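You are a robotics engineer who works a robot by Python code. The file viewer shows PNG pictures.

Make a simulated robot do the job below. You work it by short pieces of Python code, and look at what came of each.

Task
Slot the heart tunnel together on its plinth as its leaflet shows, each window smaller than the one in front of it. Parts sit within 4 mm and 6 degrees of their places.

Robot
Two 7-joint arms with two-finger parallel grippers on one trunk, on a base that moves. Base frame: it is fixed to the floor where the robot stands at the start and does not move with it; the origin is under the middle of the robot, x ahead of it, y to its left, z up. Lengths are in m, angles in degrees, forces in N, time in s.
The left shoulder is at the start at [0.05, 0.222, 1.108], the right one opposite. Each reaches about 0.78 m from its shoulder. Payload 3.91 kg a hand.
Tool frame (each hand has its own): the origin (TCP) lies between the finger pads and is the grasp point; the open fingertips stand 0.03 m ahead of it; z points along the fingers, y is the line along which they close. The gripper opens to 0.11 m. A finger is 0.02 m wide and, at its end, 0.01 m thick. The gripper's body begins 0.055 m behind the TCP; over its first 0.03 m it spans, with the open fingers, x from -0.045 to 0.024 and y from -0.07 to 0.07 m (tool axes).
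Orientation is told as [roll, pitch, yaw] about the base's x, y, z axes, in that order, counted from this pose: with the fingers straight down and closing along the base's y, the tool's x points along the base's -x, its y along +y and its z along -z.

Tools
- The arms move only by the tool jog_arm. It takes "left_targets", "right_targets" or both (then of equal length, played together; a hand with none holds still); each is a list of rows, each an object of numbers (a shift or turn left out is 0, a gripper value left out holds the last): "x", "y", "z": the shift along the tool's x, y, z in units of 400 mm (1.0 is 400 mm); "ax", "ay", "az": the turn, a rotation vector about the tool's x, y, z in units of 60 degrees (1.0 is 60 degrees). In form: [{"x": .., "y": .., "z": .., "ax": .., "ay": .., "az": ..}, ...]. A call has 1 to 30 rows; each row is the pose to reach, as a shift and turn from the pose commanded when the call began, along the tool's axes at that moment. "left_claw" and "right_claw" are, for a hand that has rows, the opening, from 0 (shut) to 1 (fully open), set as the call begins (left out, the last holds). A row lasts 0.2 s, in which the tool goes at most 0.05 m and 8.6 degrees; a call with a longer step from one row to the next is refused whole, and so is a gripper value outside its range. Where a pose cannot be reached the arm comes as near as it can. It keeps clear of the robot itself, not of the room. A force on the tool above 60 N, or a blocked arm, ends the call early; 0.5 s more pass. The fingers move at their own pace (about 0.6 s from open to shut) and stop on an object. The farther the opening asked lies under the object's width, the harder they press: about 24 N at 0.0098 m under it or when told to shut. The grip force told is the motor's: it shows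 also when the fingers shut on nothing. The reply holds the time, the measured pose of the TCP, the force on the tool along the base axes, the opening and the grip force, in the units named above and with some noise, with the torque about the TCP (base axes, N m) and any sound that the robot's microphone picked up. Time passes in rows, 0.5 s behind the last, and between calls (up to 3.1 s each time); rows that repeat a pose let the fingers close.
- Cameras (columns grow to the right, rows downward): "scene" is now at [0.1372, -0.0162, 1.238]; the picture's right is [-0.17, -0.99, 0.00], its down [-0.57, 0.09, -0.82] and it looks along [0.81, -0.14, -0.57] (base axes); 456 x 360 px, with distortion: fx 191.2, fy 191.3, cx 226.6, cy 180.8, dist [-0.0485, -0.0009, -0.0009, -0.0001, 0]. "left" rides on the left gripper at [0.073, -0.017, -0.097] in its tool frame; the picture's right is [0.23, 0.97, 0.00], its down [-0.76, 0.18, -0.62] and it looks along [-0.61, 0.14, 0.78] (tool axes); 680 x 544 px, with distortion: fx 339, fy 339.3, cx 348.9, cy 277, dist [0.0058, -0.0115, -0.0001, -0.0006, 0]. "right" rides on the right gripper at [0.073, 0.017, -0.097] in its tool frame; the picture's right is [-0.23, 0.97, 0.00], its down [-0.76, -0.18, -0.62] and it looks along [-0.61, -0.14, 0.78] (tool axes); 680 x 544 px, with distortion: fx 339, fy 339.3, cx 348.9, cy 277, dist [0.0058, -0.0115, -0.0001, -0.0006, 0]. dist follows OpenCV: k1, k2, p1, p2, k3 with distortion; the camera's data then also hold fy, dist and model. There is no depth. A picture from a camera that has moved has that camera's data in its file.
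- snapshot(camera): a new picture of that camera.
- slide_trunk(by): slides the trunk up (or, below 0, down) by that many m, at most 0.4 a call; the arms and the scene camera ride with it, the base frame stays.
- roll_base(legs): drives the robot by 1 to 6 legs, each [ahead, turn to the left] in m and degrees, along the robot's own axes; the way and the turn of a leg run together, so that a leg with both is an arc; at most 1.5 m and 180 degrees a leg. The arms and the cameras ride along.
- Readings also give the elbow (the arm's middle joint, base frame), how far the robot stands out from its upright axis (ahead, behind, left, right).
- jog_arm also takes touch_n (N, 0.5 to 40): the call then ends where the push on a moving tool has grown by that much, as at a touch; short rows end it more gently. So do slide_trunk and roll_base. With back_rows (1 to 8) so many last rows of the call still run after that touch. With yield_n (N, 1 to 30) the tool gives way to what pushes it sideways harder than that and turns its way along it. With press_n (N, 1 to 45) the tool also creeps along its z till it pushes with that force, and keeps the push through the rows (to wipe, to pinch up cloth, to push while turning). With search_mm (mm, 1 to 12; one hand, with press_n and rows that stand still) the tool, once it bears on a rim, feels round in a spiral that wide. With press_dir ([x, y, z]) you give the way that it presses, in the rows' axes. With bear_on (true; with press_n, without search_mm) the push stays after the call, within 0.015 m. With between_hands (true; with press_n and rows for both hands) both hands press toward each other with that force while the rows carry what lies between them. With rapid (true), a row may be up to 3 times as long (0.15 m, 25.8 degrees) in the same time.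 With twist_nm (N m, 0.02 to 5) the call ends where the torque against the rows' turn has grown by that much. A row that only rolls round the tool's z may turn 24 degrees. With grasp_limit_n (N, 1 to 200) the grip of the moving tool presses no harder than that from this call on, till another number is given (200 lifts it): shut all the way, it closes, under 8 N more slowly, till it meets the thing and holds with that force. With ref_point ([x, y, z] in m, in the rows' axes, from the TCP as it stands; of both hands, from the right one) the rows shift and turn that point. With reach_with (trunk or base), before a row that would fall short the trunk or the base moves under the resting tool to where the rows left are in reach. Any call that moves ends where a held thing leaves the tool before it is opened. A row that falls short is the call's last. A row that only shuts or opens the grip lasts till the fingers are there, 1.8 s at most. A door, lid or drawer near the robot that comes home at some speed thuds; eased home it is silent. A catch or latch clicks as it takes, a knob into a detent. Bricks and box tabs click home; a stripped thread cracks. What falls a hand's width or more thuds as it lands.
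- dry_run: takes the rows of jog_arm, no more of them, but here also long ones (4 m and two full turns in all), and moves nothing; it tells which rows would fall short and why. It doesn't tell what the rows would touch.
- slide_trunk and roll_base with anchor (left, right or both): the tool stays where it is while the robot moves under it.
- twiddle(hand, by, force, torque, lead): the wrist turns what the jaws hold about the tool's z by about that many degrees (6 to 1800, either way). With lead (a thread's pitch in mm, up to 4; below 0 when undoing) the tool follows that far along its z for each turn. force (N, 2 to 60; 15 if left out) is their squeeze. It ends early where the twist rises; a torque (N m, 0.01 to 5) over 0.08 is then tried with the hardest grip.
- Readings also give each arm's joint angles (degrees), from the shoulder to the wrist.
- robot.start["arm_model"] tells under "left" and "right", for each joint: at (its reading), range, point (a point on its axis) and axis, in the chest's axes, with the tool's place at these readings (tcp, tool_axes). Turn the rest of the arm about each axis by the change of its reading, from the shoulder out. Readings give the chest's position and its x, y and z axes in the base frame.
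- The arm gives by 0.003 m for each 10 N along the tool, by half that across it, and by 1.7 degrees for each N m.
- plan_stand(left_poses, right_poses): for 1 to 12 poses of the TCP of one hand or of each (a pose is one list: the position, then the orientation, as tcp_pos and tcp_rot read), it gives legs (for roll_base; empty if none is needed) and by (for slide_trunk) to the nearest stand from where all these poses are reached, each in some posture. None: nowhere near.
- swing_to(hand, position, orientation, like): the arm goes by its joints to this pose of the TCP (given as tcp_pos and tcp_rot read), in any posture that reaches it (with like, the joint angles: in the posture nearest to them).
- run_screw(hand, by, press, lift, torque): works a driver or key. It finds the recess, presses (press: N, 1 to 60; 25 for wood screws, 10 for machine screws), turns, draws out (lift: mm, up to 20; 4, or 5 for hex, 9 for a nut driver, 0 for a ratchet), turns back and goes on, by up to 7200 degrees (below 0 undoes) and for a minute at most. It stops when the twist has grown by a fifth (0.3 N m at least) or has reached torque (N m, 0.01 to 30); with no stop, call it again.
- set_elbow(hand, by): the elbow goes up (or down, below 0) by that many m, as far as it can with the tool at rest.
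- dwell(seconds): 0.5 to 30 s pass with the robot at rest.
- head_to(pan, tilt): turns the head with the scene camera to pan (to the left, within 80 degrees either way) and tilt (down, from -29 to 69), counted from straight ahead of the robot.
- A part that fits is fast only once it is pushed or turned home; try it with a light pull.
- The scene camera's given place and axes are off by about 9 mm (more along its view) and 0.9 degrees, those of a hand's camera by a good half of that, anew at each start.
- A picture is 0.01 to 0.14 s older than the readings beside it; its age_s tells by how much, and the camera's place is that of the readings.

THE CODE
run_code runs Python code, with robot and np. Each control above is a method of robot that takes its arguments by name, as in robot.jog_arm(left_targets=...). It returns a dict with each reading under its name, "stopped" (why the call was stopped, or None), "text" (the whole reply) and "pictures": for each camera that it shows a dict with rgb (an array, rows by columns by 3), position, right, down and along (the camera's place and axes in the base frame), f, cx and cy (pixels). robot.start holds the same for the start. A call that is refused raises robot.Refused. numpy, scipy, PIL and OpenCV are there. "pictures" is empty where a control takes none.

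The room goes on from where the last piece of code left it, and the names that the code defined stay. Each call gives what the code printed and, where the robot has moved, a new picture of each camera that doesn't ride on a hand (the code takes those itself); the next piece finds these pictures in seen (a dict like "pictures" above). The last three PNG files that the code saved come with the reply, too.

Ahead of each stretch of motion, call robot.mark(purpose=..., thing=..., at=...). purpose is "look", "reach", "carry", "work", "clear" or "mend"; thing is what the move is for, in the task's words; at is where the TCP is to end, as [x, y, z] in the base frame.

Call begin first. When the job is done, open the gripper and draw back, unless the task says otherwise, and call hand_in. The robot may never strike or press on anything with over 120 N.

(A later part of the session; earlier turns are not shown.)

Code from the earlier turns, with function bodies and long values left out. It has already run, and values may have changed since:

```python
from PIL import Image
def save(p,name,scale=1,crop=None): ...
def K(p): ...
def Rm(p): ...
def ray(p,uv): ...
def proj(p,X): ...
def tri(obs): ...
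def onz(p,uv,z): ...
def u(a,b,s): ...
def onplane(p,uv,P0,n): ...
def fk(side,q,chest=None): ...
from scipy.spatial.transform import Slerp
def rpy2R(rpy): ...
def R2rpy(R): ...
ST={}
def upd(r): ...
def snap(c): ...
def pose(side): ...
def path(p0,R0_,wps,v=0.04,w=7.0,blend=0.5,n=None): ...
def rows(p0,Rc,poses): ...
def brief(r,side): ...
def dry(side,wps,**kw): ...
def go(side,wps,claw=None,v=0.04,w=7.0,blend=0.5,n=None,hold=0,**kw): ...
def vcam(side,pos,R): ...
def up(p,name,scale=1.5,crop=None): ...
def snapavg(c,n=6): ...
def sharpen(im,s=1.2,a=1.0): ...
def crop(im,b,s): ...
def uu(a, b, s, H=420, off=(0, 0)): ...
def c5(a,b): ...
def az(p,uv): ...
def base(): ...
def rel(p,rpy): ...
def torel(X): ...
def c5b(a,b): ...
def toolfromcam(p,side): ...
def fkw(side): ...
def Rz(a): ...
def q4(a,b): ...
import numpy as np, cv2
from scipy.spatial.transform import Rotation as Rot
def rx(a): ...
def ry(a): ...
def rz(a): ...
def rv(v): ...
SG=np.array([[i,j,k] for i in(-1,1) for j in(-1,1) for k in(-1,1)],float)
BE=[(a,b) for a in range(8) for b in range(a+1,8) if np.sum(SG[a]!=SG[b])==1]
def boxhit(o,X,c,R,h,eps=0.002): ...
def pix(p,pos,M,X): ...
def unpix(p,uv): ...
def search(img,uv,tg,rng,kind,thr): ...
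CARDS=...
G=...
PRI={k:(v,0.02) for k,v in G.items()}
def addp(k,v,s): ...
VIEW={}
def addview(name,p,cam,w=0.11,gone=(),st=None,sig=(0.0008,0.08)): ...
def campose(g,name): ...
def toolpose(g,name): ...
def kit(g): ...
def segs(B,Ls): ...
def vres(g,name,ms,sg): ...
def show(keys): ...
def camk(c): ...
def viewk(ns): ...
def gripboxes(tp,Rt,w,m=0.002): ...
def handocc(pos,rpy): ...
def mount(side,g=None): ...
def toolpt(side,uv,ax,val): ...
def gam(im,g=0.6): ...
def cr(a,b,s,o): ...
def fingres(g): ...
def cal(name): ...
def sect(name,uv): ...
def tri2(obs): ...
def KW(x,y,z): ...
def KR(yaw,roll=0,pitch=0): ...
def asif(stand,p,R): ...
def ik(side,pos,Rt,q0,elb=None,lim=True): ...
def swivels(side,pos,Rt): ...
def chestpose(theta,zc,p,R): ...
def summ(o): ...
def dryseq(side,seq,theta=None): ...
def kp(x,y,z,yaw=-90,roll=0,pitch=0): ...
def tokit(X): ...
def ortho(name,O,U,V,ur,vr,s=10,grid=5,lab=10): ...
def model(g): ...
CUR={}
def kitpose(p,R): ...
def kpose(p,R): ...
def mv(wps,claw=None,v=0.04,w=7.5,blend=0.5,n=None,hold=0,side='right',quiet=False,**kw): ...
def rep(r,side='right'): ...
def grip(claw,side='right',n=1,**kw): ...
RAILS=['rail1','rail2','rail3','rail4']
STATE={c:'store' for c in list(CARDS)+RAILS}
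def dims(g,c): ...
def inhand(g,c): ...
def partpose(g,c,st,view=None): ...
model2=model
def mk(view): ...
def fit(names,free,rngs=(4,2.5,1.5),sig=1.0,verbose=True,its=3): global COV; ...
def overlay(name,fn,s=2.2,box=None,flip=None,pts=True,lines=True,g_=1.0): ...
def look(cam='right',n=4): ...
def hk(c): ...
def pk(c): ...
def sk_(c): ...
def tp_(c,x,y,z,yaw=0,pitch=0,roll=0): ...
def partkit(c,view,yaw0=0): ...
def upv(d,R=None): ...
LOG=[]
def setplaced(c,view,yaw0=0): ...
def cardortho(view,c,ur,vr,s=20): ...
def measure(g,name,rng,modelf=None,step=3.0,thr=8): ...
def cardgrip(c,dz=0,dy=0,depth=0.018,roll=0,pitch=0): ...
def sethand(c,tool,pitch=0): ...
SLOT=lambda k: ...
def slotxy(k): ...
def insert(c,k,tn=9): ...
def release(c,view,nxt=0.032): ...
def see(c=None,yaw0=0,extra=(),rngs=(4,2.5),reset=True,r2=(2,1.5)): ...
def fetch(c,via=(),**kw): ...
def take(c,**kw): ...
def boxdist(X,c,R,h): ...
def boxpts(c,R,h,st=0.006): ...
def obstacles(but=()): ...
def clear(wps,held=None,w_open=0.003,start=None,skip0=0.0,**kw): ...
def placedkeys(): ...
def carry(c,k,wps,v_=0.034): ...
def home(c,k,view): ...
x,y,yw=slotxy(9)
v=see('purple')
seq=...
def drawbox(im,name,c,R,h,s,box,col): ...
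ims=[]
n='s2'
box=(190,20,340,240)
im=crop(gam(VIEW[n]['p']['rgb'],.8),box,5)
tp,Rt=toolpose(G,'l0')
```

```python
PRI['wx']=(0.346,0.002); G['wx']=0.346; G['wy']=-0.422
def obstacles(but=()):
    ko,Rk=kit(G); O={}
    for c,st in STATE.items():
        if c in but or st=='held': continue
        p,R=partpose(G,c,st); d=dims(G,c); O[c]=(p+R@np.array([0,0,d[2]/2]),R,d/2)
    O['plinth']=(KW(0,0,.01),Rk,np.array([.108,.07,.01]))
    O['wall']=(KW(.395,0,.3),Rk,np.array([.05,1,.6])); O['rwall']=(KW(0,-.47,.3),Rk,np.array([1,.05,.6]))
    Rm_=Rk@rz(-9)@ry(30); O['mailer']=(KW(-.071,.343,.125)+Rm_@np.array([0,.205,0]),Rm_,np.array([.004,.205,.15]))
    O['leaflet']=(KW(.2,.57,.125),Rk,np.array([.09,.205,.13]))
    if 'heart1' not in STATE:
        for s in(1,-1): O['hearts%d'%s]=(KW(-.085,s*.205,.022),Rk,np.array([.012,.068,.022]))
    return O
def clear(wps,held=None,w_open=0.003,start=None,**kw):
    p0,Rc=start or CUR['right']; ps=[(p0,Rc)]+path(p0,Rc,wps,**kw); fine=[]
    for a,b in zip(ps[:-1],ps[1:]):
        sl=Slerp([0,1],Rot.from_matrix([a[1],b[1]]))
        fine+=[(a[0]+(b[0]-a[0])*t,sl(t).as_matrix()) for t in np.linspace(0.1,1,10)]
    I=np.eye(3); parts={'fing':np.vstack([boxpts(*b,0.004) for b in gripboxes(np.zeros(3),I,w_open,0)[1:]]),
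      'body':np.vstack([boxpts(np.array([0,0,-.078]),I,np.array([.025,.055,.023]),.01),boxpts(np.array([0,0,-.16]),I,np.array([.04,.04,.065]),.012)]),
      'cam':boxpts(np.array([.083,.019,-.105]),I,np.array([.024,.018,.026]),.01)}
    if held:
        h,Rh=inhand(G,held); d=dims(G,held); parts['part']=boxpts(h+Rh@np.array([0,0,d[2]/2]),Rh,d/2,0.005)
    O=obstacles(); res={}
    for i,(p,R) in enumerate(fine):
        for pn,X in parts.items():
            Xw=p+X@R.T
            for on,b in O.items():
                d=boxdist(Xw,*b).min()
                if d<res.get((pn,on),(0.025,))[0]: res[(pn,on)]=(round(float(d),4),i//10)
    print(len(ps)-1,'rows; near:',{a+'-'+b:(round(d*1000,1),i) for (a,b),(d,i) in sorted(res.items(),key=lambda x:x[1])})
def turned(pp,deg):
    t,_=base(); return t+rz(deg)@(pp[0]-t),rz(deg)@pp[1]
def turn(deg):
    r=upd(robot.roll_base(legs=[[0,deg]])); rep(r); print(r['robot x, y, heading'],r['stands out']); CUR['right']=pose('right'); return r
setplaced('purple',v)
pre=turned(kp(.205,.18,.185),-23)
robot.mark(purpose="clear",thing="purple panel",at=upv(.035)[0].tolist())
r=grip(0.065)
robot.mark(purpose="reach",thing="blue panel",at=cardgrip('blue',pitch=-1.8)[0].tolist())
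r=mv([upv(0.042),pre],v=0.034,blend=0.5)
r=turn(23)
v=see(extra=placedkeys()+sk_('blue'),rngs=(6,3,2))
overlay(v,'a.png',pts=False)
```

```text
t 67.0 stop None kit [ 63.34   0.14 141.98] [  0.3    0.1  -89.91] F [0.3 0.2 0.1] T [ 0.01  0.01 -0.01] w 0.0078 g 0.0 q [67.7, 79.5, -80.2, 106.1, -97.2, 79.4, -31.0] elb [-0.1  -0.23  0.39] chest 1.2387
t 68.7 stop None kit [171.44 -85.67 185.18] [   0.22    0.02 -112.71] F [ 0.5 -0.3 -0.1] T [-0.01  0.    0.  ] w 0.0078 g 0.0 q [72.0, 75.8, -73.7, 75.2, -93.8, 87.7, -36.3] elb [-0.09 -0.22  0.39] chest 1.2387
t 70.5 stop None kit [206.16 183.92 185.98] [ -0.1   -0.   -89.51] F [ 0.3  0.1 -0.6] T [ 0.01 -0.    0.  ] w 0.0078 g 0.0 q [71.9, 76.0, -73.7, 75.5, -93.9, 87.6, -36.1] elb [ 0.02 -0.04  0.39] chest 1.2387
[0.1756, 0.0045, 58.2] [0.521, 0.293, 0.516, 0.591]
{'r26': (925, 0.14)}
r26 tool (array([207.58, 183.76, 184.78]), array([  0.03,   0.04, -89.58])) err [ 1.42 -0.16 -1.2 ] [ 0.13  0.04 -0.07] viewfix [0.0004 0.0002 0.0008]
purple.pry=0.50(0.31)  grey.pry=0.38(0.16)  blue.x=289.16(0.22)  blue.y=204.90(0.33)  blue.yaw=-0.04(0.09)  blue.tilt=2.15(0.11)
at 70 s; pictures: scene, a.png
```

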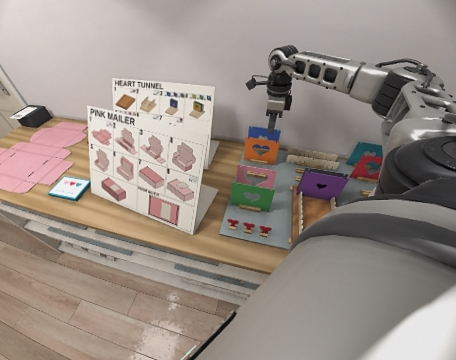

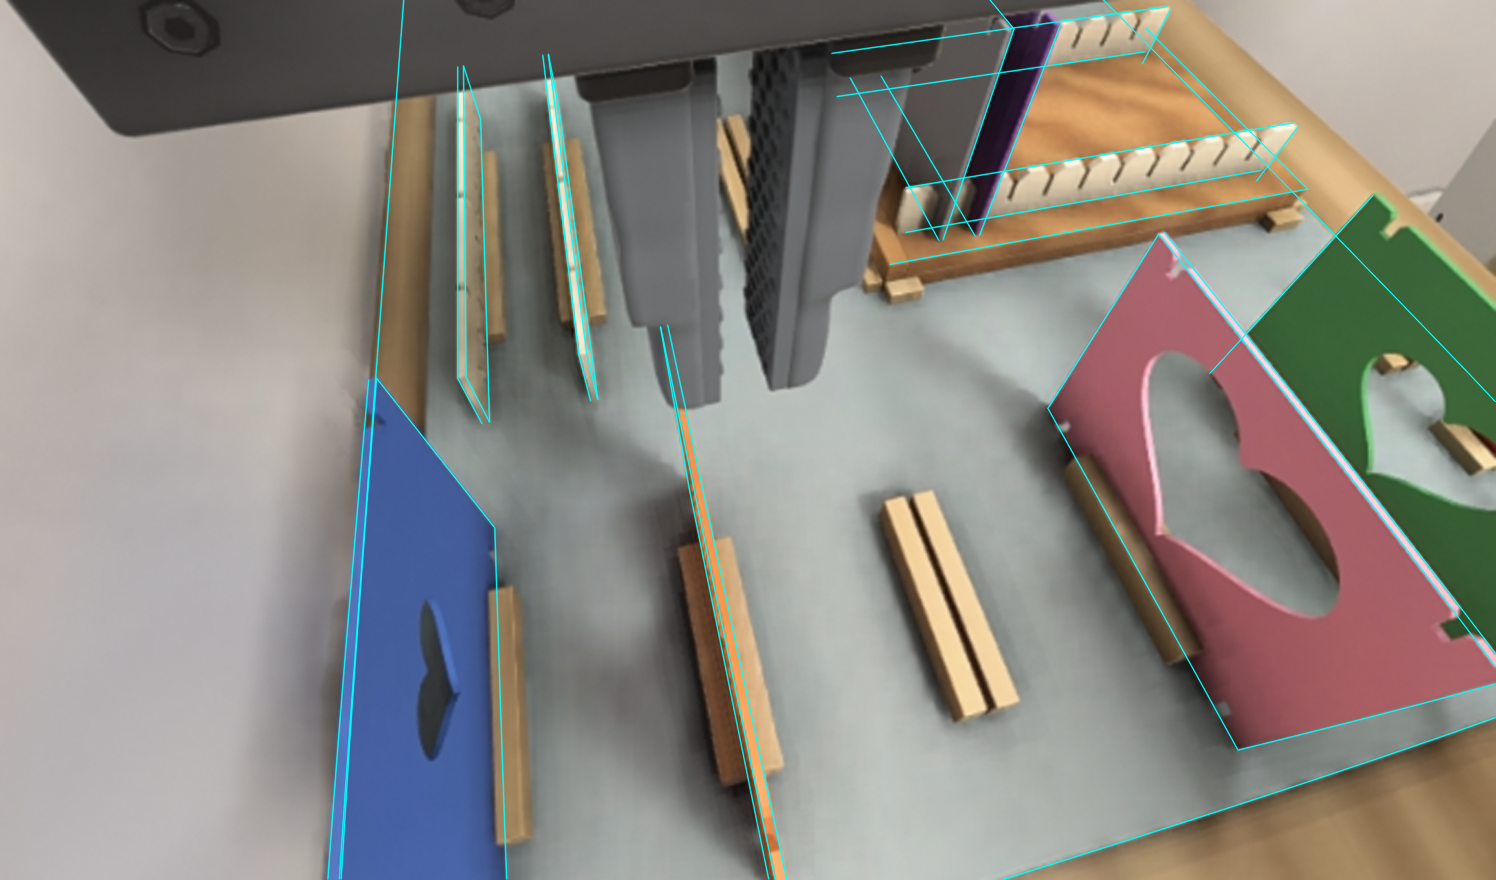

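```python
def lerp(a,b,t): return a[0]+(b[0]-a[0])*t,a[1]@Rot.from_rotvec(Rot.from_matrix(a[1].T@b[1]).as_rotvec()*t).as_matrix()
CMD={'right':CUR['right']}
def mv(wps,claw=None,v=0.04,w=7.5,blend=0.5,n=None,hold=0,side='right',k=0.0,**kw):
    """k: how much of the present tracking error is taken to persist"""
    p0,Rc=lerp(CMD[side],CUR[side],k); ps=path(p0,Rc,wps,v,w,blend,n); ps+=[ps[-1]]*hold
    a={side+'_targets':rows(p0,Rc,ps)}
    if claw is not None: a[side+'_claw']=float(claw)
    r=upd(robot.jog_arm(**a,**kw)); rep(r,side); end=ps[-1]
    if r['stopped']:
        q=pose(side)[0]; allp=[(p0,Rc)]+ps
        end=min((lerp(a_,b_,t) for a_,b_ in zip(allp[:-1],allp[1:]) for t in np.linspace(0,1,21)),key=lambda e:np.linalg.norm(e[0]-q))
    c=CMD[side]; CMD[side]=(c[0]+c[1]@Rc.T@(end[0]-p0),c[1]@Rc.T@end[1]); CUR[side]=end
    return r
def see(c=None,yaw0=0,extra=(),rngs=(4,2.5),r2=(2,1.5),gain=0.35):
    v=look(); old=set(VIEW[v]['skip'])
    if c: VIEW[v]['skip']=old|{c}
    fit([v],viewk([v]),rngs=rngs,verbose=False); VIEW[v]['skip']=old
    fit([v],viewk([v])+(hk(c) if c else [])+list(extra),rngs=r2); a=toolpose(G,v); b=CMD['right']
    ko,Rk=kit(G); e=(Rk.T@(a[0]-b[0])*1000).round(2); er=np.degrees(Rot.from_matrix(Rk.T@a[1]@b[1].T@Rk).as_rotvec()).round(2)
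    print(v,'tool',kpose(*a),'off cmd',e,er,'viewfix',np.array([G[k] for k in viewk([v])[:3]]).round(4)); LOG.append((v,e,er))
    if c: show(hk(c)); print(c,partkit(c,v,yaw0))
    if extra: show(extra)
    CUR['right']=a; CMD['right']=lerp(b,a,gain)
    return v
def turn(deg):
    r=upd(robot.roll_base(legs=[[0,deg]])); rep(r); print(r['robot x, y, heading'],r['stands out']); CUR['right']=CMD['right']=pose('right'); return r
def upv(d,R=None): p,Rc=CMD['right']; return (p+np.array([0,0,d]),Rc if R is None else R)
def shift(pp,dx=0,dy=0,dz=0): return pp[0]+kit(G)[1]@np.array([dx,dy,dz]),pp[1]
g0=cardgrip('blue',pitch=-1.8); print(kpose(*g0))
wps=[shift(g0,-.008,0,.042),shift(g0,-.005)]
clear(wps,w_open=0.04,v=0.025,blend=0.6); clear([g0],w_open=0.003,start=wps[-1])
r=mv(wps,claw=0.37,v=0.025,blend=0.6,hold=1)
v=see(extra=sk_('blue'))
overlay(v,'a.png',pts=False)
```

```text
(array([285.63, 204.9 , 121.94]), array([ -0. ,  -1.8, -90. ]))
7 rows; near: {'fing-blue': (6.1, 5), 'body-wall': (11.1, 6)}
2 rows; near: {'fing-blue': (-1.0, 0), 'body-wall': (6.1, 1), 'cam-wall': (24.9, 1)}
t 72.2 stop None kit [279.39 204.91 122.68] [ -0.    -1.9  -90.01] F [-0.2 -0.3 -0.3] T [-0.01  0.01  0.02] w 0.0408 g 0.0 q [70.2, 57.6, -73.9, 39.8, -97.2, 79.9, -53.3] elb [0.03 0.05 0.36] chest 1.2387
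{'r27': (552, 0.23)}
r27 tool (array([279.27, 205.53, 124.18]), array([  0.19,  -2.06, -89.93])) off cmd [-1.37  0.63  2.24] [ 0.19 -0.26  0.07] viewfix [-0.0003  0.0021  0.0017]
blue.x=289.19(0.23)  blue.y=205.18(0.55)  blue.yaw=0.14(0.06)  blue.tilt=1.91(0.07)
at 72 s; pictures: scene, a.png
```

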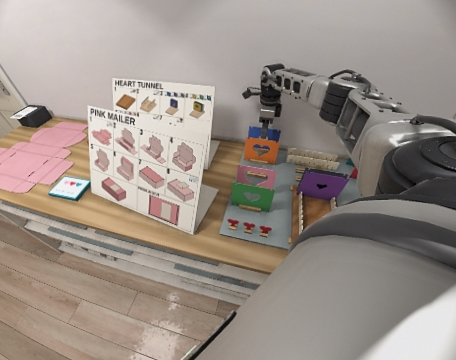

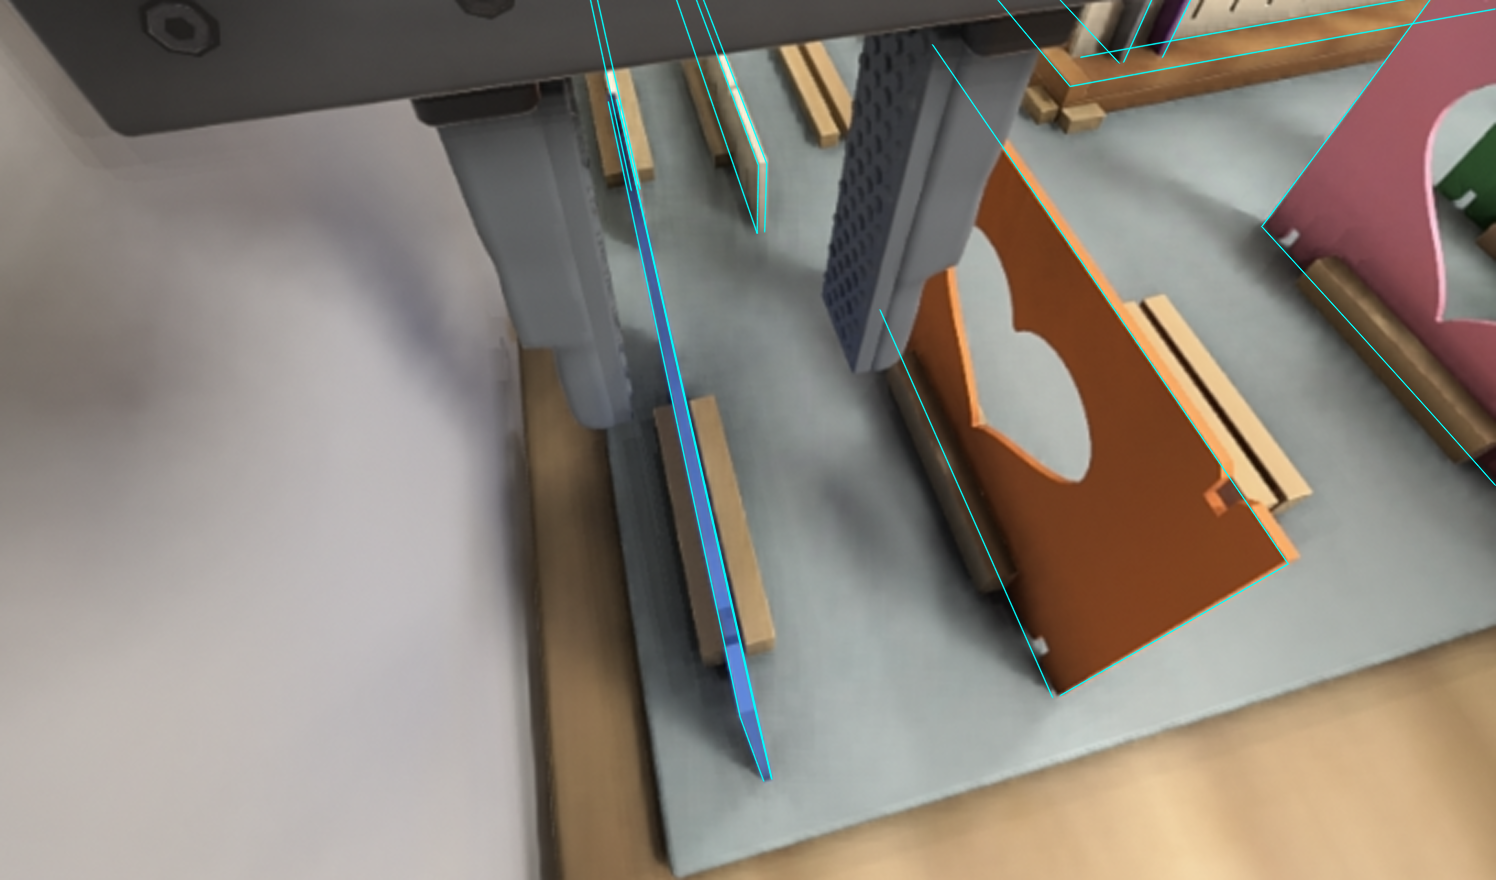

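```python
def refit(v,extra=(),rngs=(2,1.5,1.5)):
    for k in viewk([v]): G[k]=0.
    fit([v],viewk([v])+list(extra),rngs=rngs); print(kpose(*toolpose(G,v)),[round(G[k]*1000,2) for k in viewk([v])[:3]])
refit(v,rngs=(2.5,2,1.5)); overlay(v,'b.png')
CUR['right']=toolpose(G,v); CMD['right']=lerp(shift(g0,-.005),CUR['right'],0.35)
r=mv([g0],n=2,k=0.6,touch_n=6)
if not r['stopped']:
    r=grip(0.0)
    sethand('blue',CUR['right'],-1.8); G['blue.hy']=-0.0003; v=see('blue',rngs=(2.5,2),r2=(2.5,1.5))
    overlay(v,'a.png',pts=False)
```

```text
{'r27': (560, 0.24)}
(array([279.27, 205.64, 124.17]), array([  0.18,  -2.06, -89.91])) [np.float64(-0.29), np.float64(2.27), np.float64(1.67)]
t 73.4 stop None kit [285.06 204.05 121.28] [  0.2   -2.   -90.01] F [0.1 0.2 0.6] T [ 0.02  0.03 -0.01] w 0.0408 g 0.0 q [70.9, 55.5, -73.9, 35.1, -97.4, 79.7, -55.9] elb [0.03 0.06 0.35] chest 1.2387
t 73.9 stop None kit [285.37 204.24 121.18] [ -0.    -1.5  -90.01] F [-0.5 -0.7 -0.8] T [-0.01 -0.03  0.03] w 0.001 g 22.1 q [71.2, 54.8, -73.9, 33.6, -97.3, 80.2, -56.8] elb [0.03 0.07 0.36] chest 1.2387
{'r28': (560, 0.17)}
r28 tool (array([286.88, 205.98, 120.78]), array([ -0.04,  -1.4 , -89.95])) off cmd [ 0.73  1.38 -0.28] [0.03 0.3  0.08] viewfix [-0.0004  0.0017  0.0001]
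blue.hx=0.54(0.50)  blue.hy=-0.31(0.23)  blue.hz=121.75(0.96)  blue.hrx=0.01(0.29)  blue.hry=-0.09(0.11)  blue.hrz=0.00(0.15)
blue (array([289.53, 206.43,  -0.94]), array([-0.02, -1.49,  0.05]))
at 74 s; pictures: scene, b.png, a.png
```

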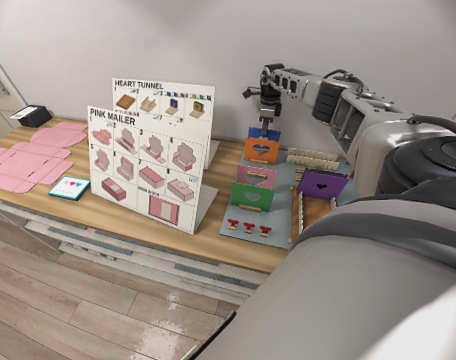

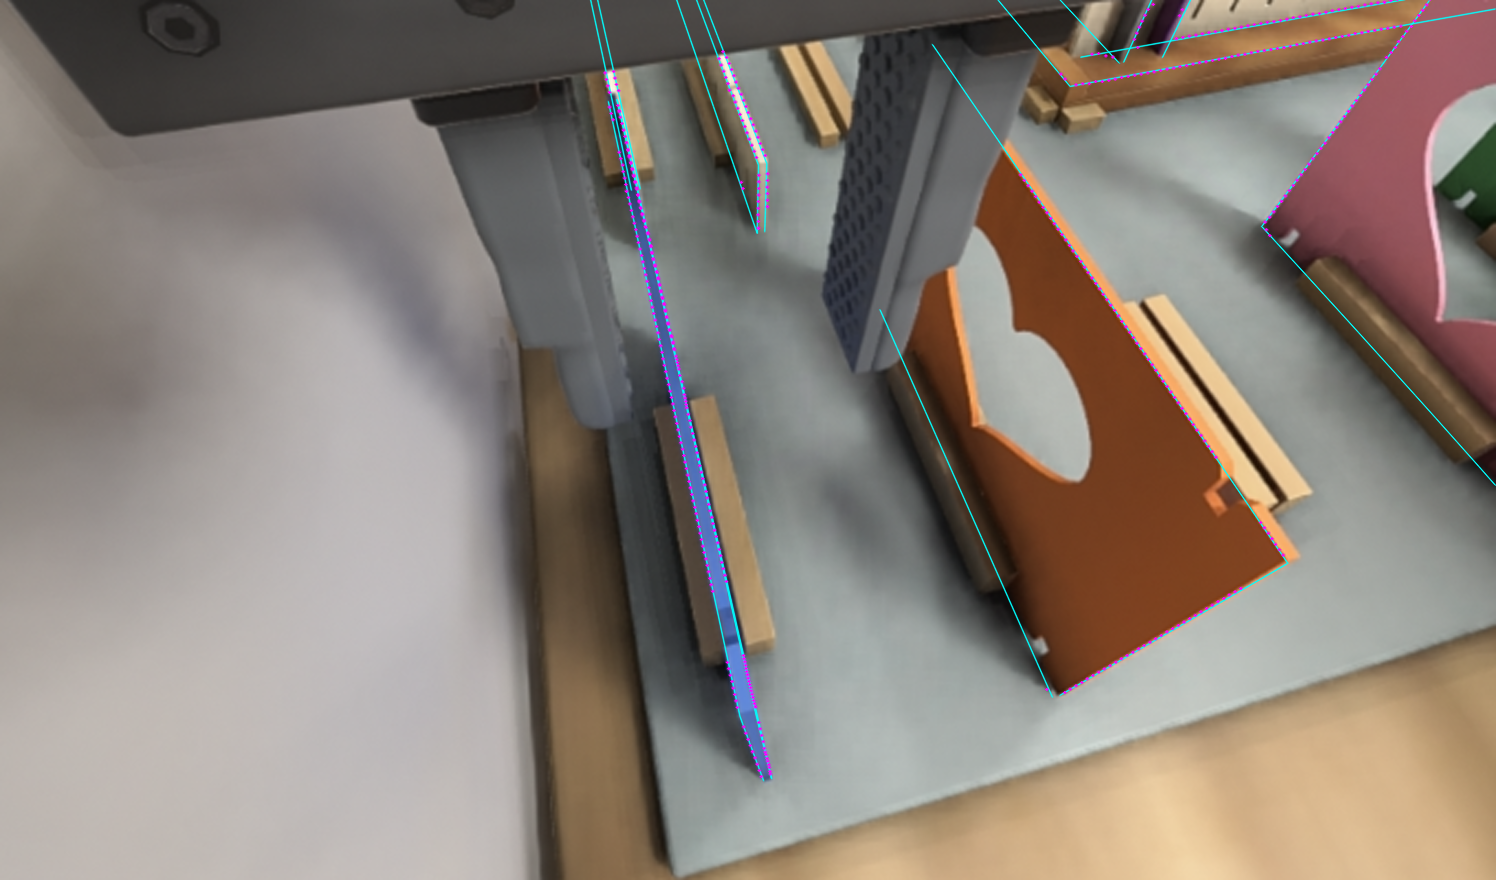

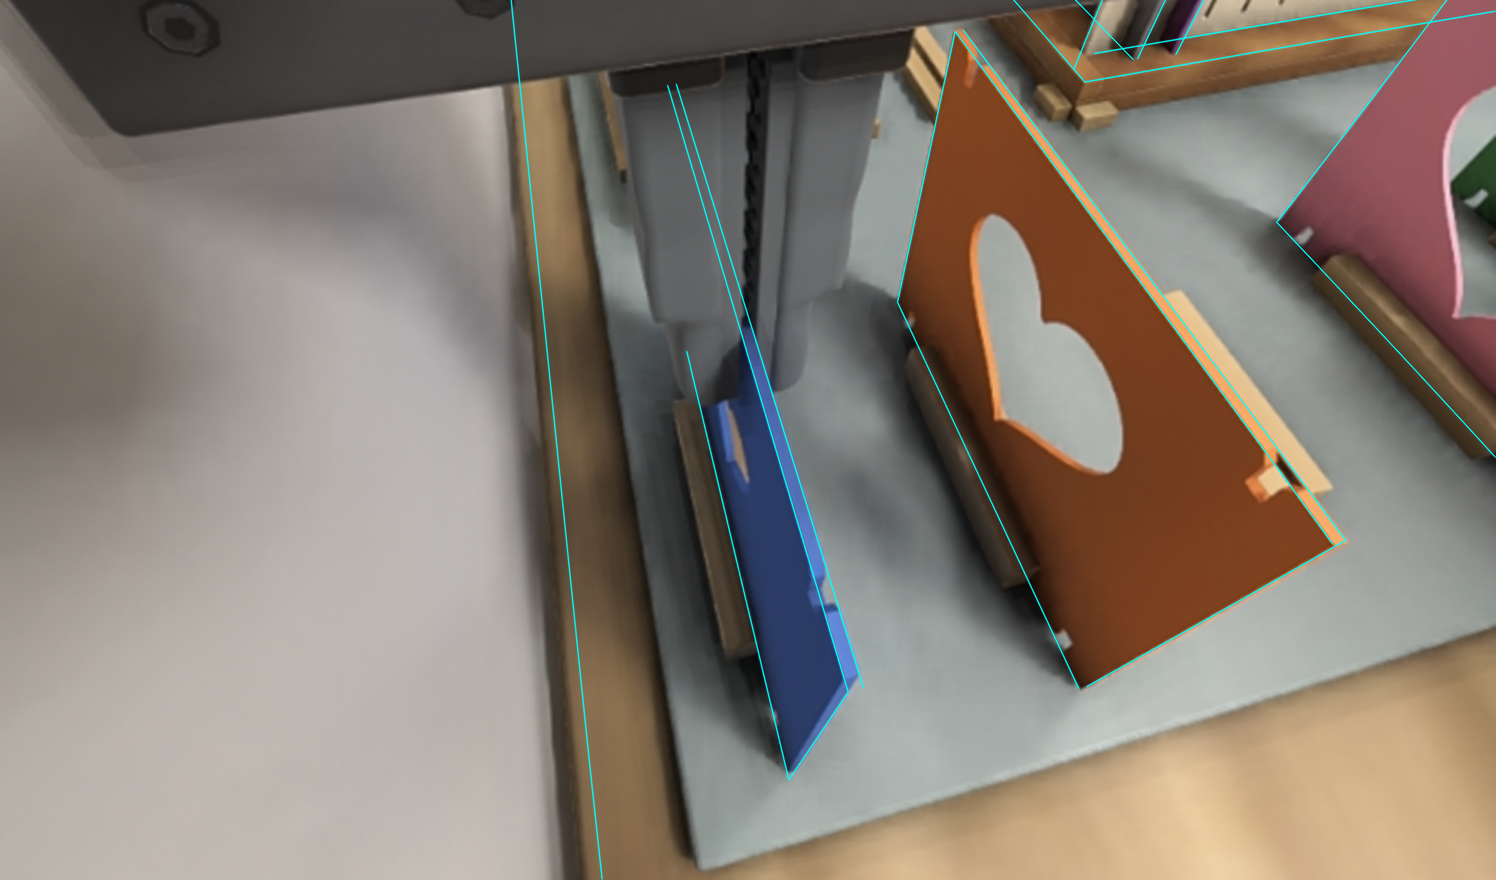

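```python
mk0=mk
def mk(view):
    f0=mk0(view); stt=dict(VIEW[view].get('state') or {})
    def f(g):
        B,Ls=f0(g)
        for c,st in stt.items():
            if st=='held' and c in CARDS:
                p,R=partpose(g,c,st,view)
                for i in range(3): Ls['%s/c%d'%(c,i)]=(p+R@np.array([-.001,.062,.110]),p+R@np.array([.001,.062,.110]),'short')
        return B,Ls
    return f
G['blue.hx']=-0.0008; G['blue.hz']=0.121; PRI['blue.hx']=(-0.0008,0.001); PRI['blue.hz']=(0.121,0.0007)
fit([v],viewk([v])+hk('blue'),rngs=(2.5,1.5,1.5)); show(hk('blue')); print(partkit('blue',v))
a=overlay(v,None,6,(260,30,380,240)); b=overlay(v,None,6,(260,30,380,240),pts=False,lines=False); Image.fromarray(np.hstack([a,b])).save('a.png')
c='blue';x,y,yw=slotxy(8)
wps=[tp_(c,.2885,.205,.022,0,-1.6),tp_(c,.262,.195,.10,0,-1),tp_(c,.235,.17,.148),tp_(c,x+.02,.02,.152),tp_(c,x-.002,.003,.14,yw),tp_(c,x,y,.10,yw),tp_(c,x,y,.054,yw)]
clear(wps,c,v=0.034,blend=0.7); dryseq('right',wps+[tp_(c,x,y,.015,yw)])
```

```text
{'r28': (588, 0.14)}
blue.hx=-0.80(0.28)  blue.hy=-0.27(0.23)  blue.hz=120.90(0.68)  blue.hrx=0.04(0.14)  blue.hry=-0.02(0.11)  blue.hrz=0.02(0.14)
(array([289.55, 205.1 ,  -0.09]), array([ 0.01, -1.42,  0.07]))
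17 rows; near: {'body-wall': (4.6, 0), 'part-rail1': (7.7, 16), 'part-rail2': (7.8, 16), 'part-purple': (11.5, 13), 'fing-purple': (16.1, 16), 'part-grey': (20.0, 12), 'cam-wall': (23.3, 0)}
every row is in reach
at 74 s; pictures: scene, a.png
```

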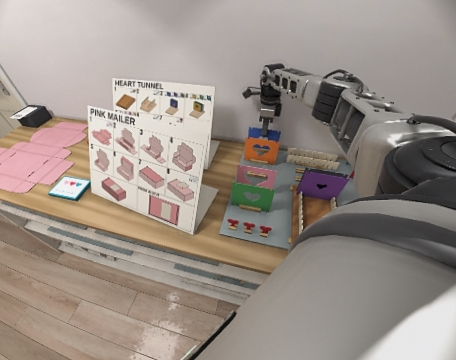

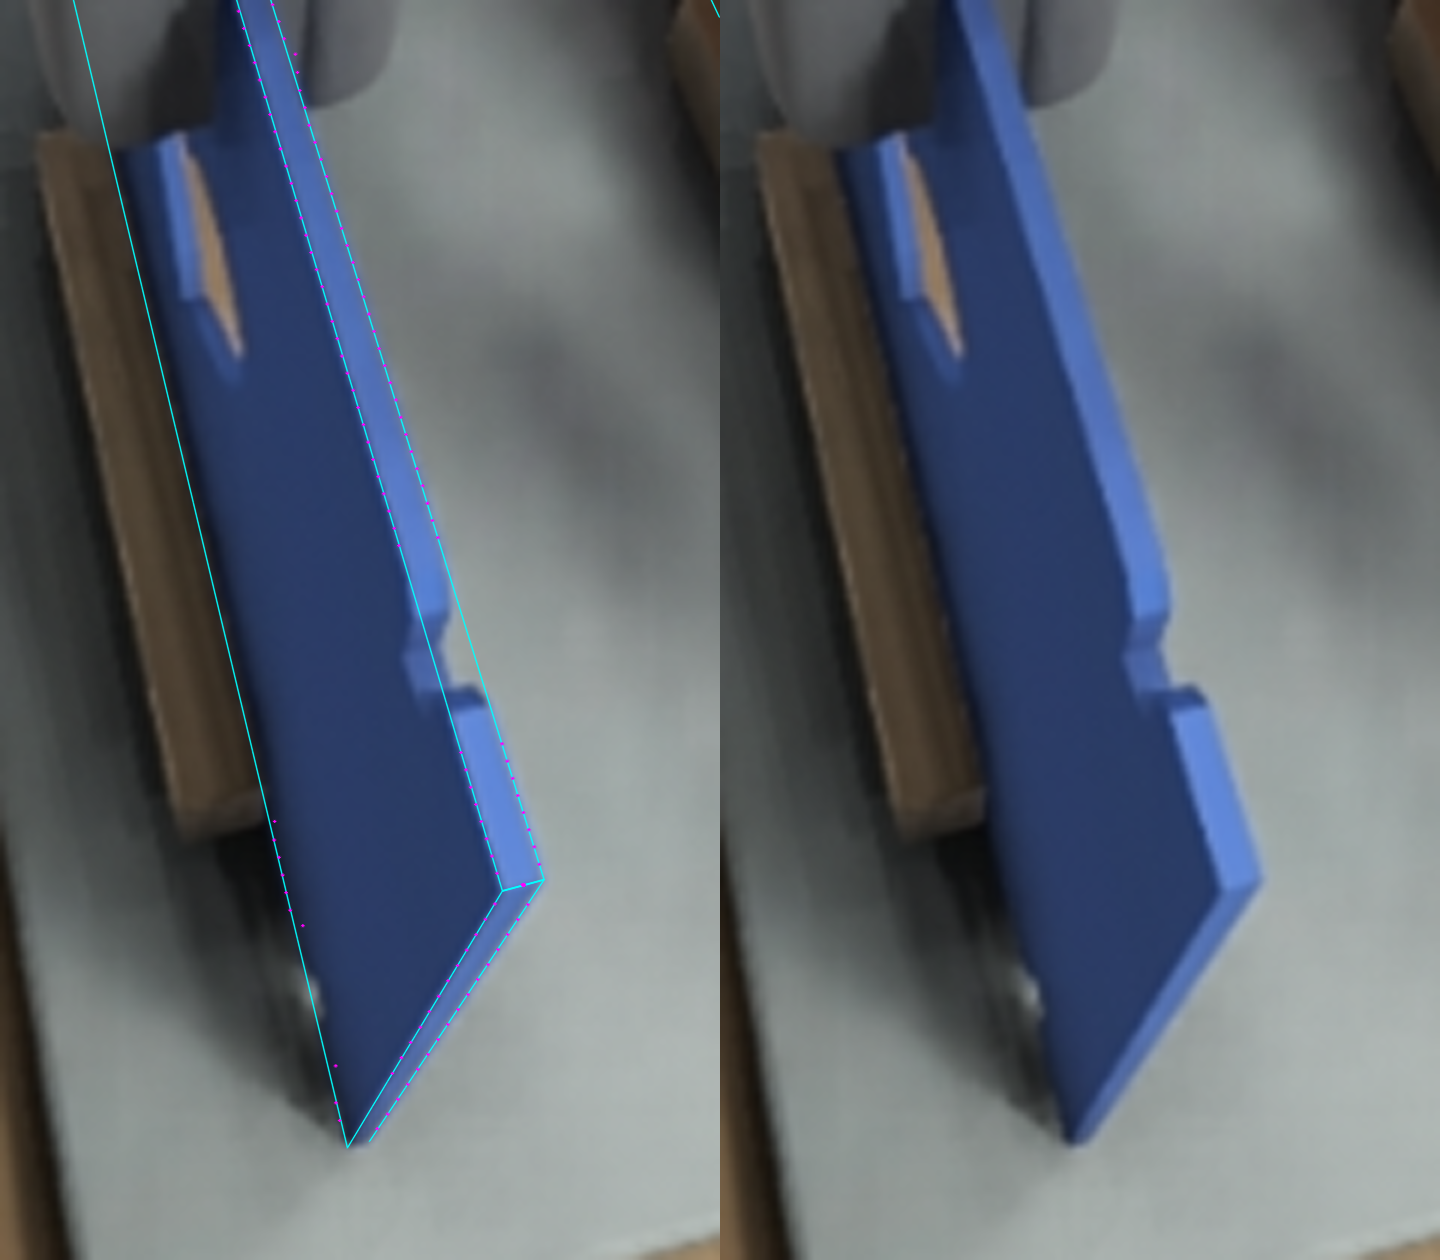

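```python
wps=[tp_(c,.2885,.205,.022,0,-1.6),tp_(c,.262,.195,.10,0,-1),tp_(c,.235,.17,.15),tp_(c,x+.02,.02,.156),tp_(c,x-.008,.003,.143,yw),tp_(c,x-.003,y,.10,yw),tp_(c,x,y,.052,yw)]
v=carry('blue',8,wps)
overlay(v,'a.png',pts=False)
```

```text
t 77.7 stop None kit [ 44.43   2.71 173.28] [ -0.1   -0.   -89.51] F [ 0.2 -0.3 -0.5] T [0.   0.01 0.01] w 0.001 g 22.0 q [79.4, 123.4, -94.2, 123.5, -92.4, 76.1, -34.8] elb [-0.13 -0.22  0.43] chest 1.2338
{'r29': (1352, 0.2)}
r29 tool (array([ 44.63,   2.92, 172.71]), array([ -0.08,  -0.03, -89.64])) off cmd [-0.85  1.89 -0.2 ] [-0.03 -0.06  0.03] viewfix [-0.0004  0.0002  0.0007]
blue.hx=-0.88(0.26)  blue.hy=-0.47(0.11)  blue.hz=120.84(0.68)  blue.hrx=-0.03(0.14)  blue.hry=0.08(0.06)  blue.hrz=0.06(0.12)
blue (array([44.24,  1.89, 51.87]), array([-0.1 ,  0.04,  0.41]))
purple.pry=0.09(0.07)  grey.pry=0.18(0.06)  rail1.px=-0.40(0.12)  rail2.px=0.39(0.34)
at 78 s; pictures: scene, a.png
```

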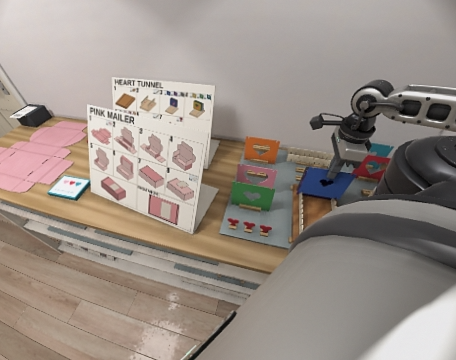

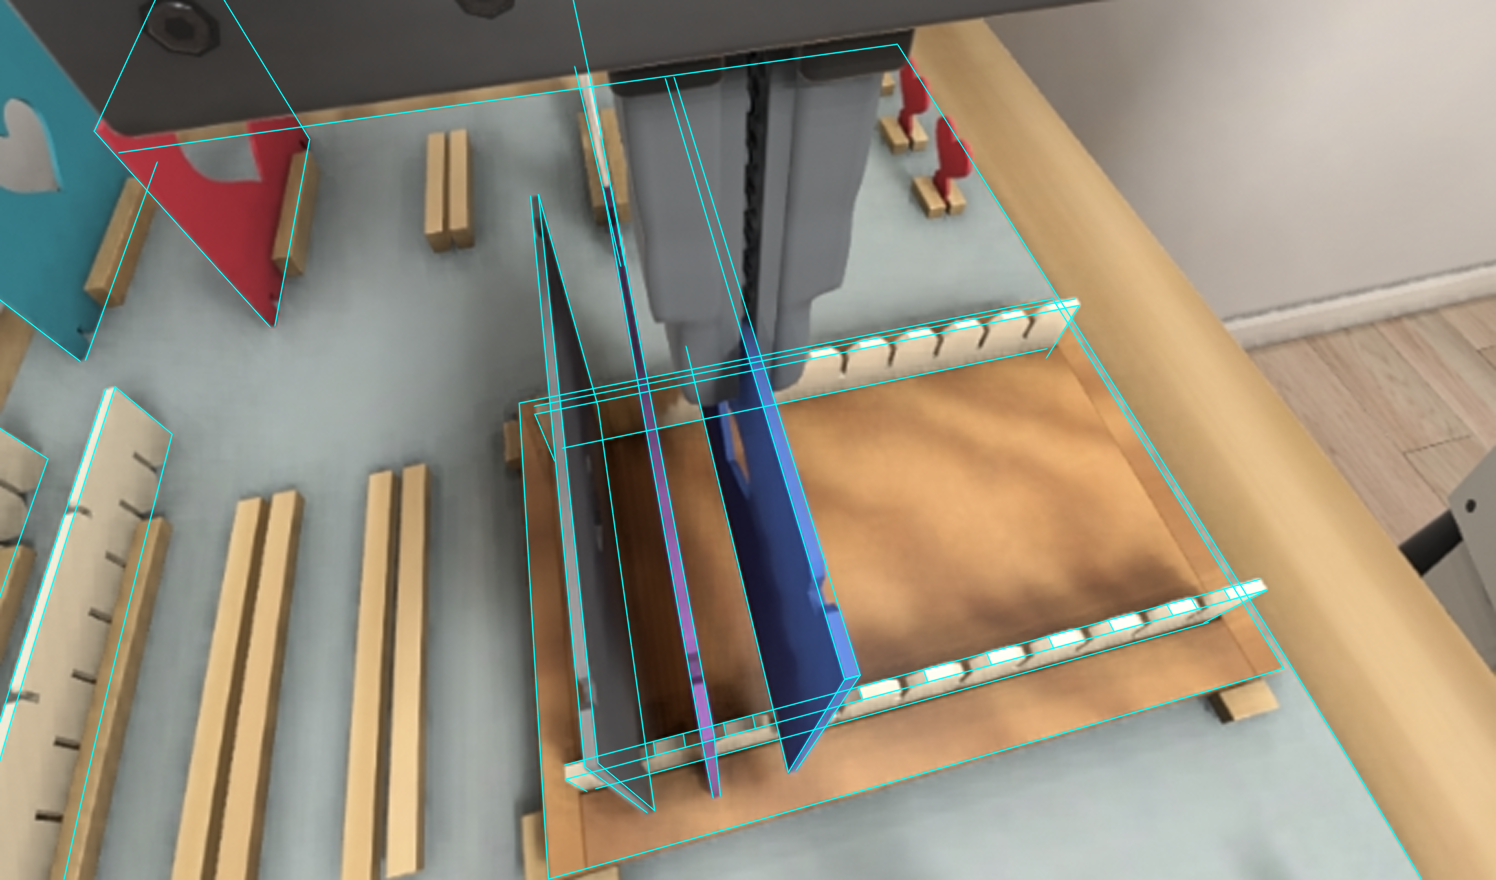

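```python
def home(c,k,view,roll=0):
    x,y,yw=slotxy(k); p,a=partkit(c,view)
    assert abs(p[0]-x*1000)<3.5 and abs(p[1]-y*1000)<4 and np.abs(a).max()<1.6,(p,a)
    if p[2]>40:
        r=mv([tp_(c,x,y,0.047,yw),tp_(c,x,y,0.0305,yw)],v=0.007,blend=0.2,k=0.5)
        view=see(c); p,a=partkit(c,view)
        assert abs(p[1]-y*1000)<3.5 and ST['right_contact_force'][2]<6
    r=mv([tp_(c,x,y,0.029,yw),tp_(c,x,y,0.016,yw)],v=0.004,blend=0.2,k=0.7,touch_n=9)
    return see(c)
v=home('blue',8,v)
overlay(v,'a.png',pts=False,lines=False)
```

```text
t 79.2 stop None kit [ 45.15  -1.33 151.08] [ -0.1   -0.   -89.61] F [ 0.6 -0.7  1. ] T [-0.01  0.   -0.02] w 0.001 g 22.0 q [78.4, 122.4, -98.1, 122.4, -94.5, 71.7, -34.7] elb [-0.12 -0.21  0.43] chest 1.2338
{'r30': (1138, 0.24)}
r30 tool (array([ 45.28,  -0.  , 151.48]), array([  0.03,  -0.08, -89.7 ])) off cmd [-0.29 -0.35  0.08] [-0.01 -0.02  0.1 ] viewfix [-0.0004 -0.0013 -0.0009]
blue.hx=-0.83(0.27)  blue.hy=-0.48(0.11)  blue.hz=120.82(0.68)  blue.hrx=-0.01(0.14)  blue.hry=0.09(0.06)  blue.hrz=0.05(0.12)
blue (array([44.97, -0.79, 30.67]), array([0.02, 0.01, 0.35]))
t 81.1 stop stopped in row 6 (right hand): the force on the tool changed by as much as was asked; the commanded pose now lies on the row's line, as far along as the tool got kit [ 45.98   1.43 141.48] [ -0.1   -0.   -89.61] F [-0.  -0.6 -0.2] T [0.05 0.02 0.01] w 0.001 g 22.3 q [81.2, 121.4, -102.8, 121.4, -96.9, 70.4, -34.3] elb [-0.12 -0.21  0.43] chest 1.2397
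    ["stopped in row 6 (right hand): the force on the tool changed by as much as was asked; the commanded pose now lies on the row's line, as far along as the tool got"]
{'r31': (939, 0.37)}
r31 tool (array([ 45.97,   0.72, 140.74]), array([  0.07,  -0.06, -89.71])) off cmd [ 0.55 -0.38 -0.73] [0.06 0.02 0.12] viewfix [-0.0004 -0.0006  0.0003]
blue.hx=-0.90(0.29)  blue.hy=-0.59(0.17)  blue.hz=120.81(0.68)  blue.hrx=-0.04(0.15)  blue.hry=0.17(0.09)  blue.hrz=0.10(0.14)
blue (array([45.5 , -0.03, 19.95]), array([0.03, 0.11, 0.39]))
at 81 s; pictures: scene, a.png
```

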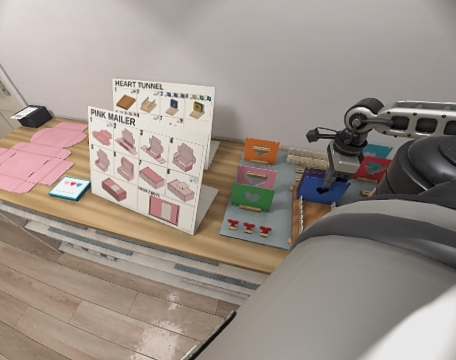

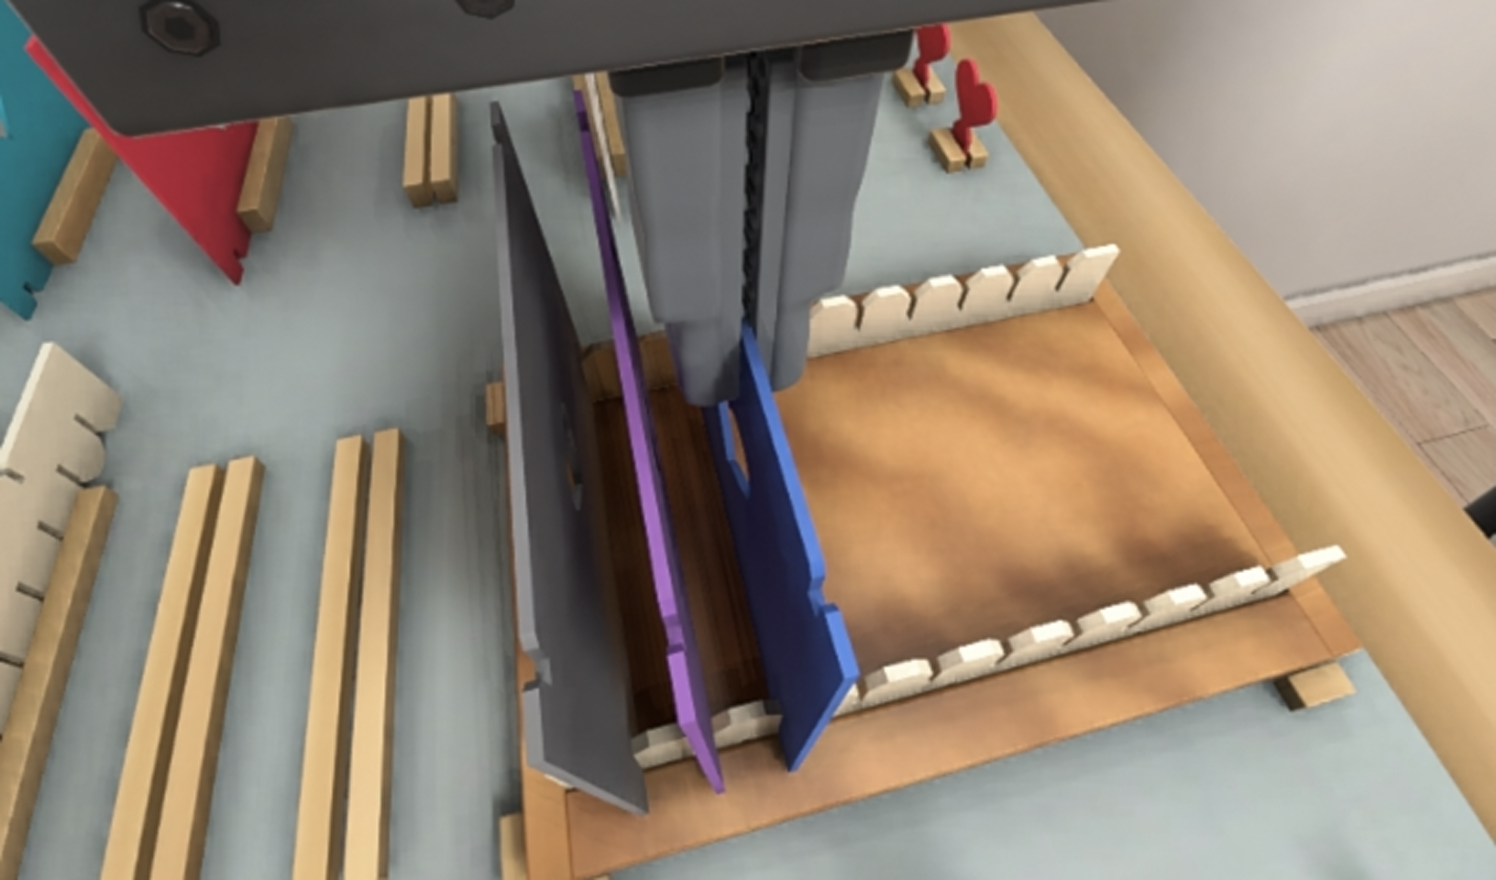

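```python
addp('pl.dx',0.,0.0006);addp('pl.dy',0.,0.0006);addp('pl.dyaw',0.,0.2)
def plf(g):
    o,Rk=kit(g); return o+Rk@np.array([g['pl.dx'],g['pl.dy'],0]),Rk@rz(g['pl.dyaw'])
pp0=partpose
def partpose(g,c,st,view=None):
    if st=='placed':
        o,Rk=plf(g); return o+Rk@np.array([g[c+'.p'+a] for a in 'xyz']),Rk@rz(90 if c in RAILS else 0)@rv([g[c+'.pr'+a] for a in 'xyz'])
    return pp0(g,c,st,view)
model3=model2
def model2(g):
    B,Ls=model3(g); o,Rk=kit(g); o2,R2_=plf(g); T=R2_@Rk.T
    c,R,h=B['plinth']; B['plinth']=(o2+T@(c-o),R2_,h)
    for n in('gLa','gLb','gRa','gRb'): Ls[n]=(o2+T@(Ls[n][0]-o),o2+T@(Ls[n][1]-o),Ls[n][2])
    return B,Ls
PL=['pl.dx','pl.dy','pl.dyaw']
for vs in(['r19','r20'],['r23','r24','r25'],['r29','r30','r31']):
    pc=[c_ for c_,s in VIEW[vs[0]]['state'].items() if s=='placed']
    fr=PL+[k for c_ in pc for k in pk(c_)]
    fit(vs,viewk(vs)+fr,rngs=(2,1.5)); show(PL); print([kpose(*toolpose(G,n))[0] for n in vs])
show(fr)
overlay('r31','a.png')
g0=cardgrip('teal',pitch=-1.8,roll=-25,depth=0.015); print(kpose(*g0))
wps=[upv(0.042),kp(.12,-.06,.19,-90,-10),shift(g0,-.02,0,.05),shift(g0,-.008,0,.04),shift(g0,-.005)]
clear(wps[1:],w_open=0.04,start=wps[0],v=0.03,blend=0.6); dryseq('right',wps+[g0,shift(g0,-.001,0,.03)])
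```

```text
{'r19': (1139, 0.16), 'r20': (1007, 0.18)}
pl.dx=0.53(0.12)  pl.dy=-0.56(0.25)  pl.dyaw=0.10(0.04)
[array([ 81.41,   1.28, 175.63]), array([ 80.94,   1.25, 141.77])]
{'r23': (1295, 0.21), 'r24': (1015, 0.24), 'r25': (1099, 0.23)}
pl.dx=0.21(0.10)  pl.dy=-0.41(0.22)  pl.dyaw=0.16(0.04)
[array([ 64.83,  -1.14, 176.42]), array([ 63.39,   1.23, 148.99]), array([ 63.35,   0.14, 141.34])]
{'r29': (1359, 0.2), 'r30': (1137, 0.22), 'r31': (927, 0.28)}
pl.dx=0.03(0.09)  pl.dy=-0.25(0.22)  pl.dyaw=0.16(0.04)
[array([ 44.88,   2.92, 172.71]), array([ 45.49,   0.08, 151.53]), array([ 45.92,   0.84, 140.93])]
pl.dx=0.03(0.09)  pl.dy=-0.25(0.22)  pl.dyaw=0.16(0.04)  purple.px=62.46(0.10)  purple.py=0.72(0.56)  purple.pz=19.73(0.60)  purple.prx=0.15(0.38)  purple.pry=0.19(0.06)  purple.prz=-0.10(0.06)  grey.px=81.02(0.11)  grey.py=0.00(0.31)  grey.pz=20.52(0.54)  grey.prx=-0.08(0.20)  grey.pry=-0.06(0.06)  grey.prz=0.07(0.06)  rail1.px=-0.14(0.16)  rail1.py=51.35(0.25)  rail1.pz=10.45(0.28)  rail1.prx=0.06(0.20)  rail1.pry=0.16(0.41)  rail1.prz=-0.00(0.05)  rail2.px=0.32(0.32)  rail2.py=-50.63(0.43)  rail2.pz=10.47(0.46)  rail2.prx=0.11(0.29)  rail2.pry=0.23(0.79)  rail2.prz=-0.10(0.19)
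(array([ 285.39, -192.24,  122.13]), array([-25.01,  -1.63, -90.76]))
14 rows; near: {'fing-teal': (6.0, 12), 'body-wall': (10.9, 13), 'fing-grey': (23.0, 0), 'fing-purple': (23.7, 0)}
every row is in reach
at 81 s; pictures: scene, a.png
```

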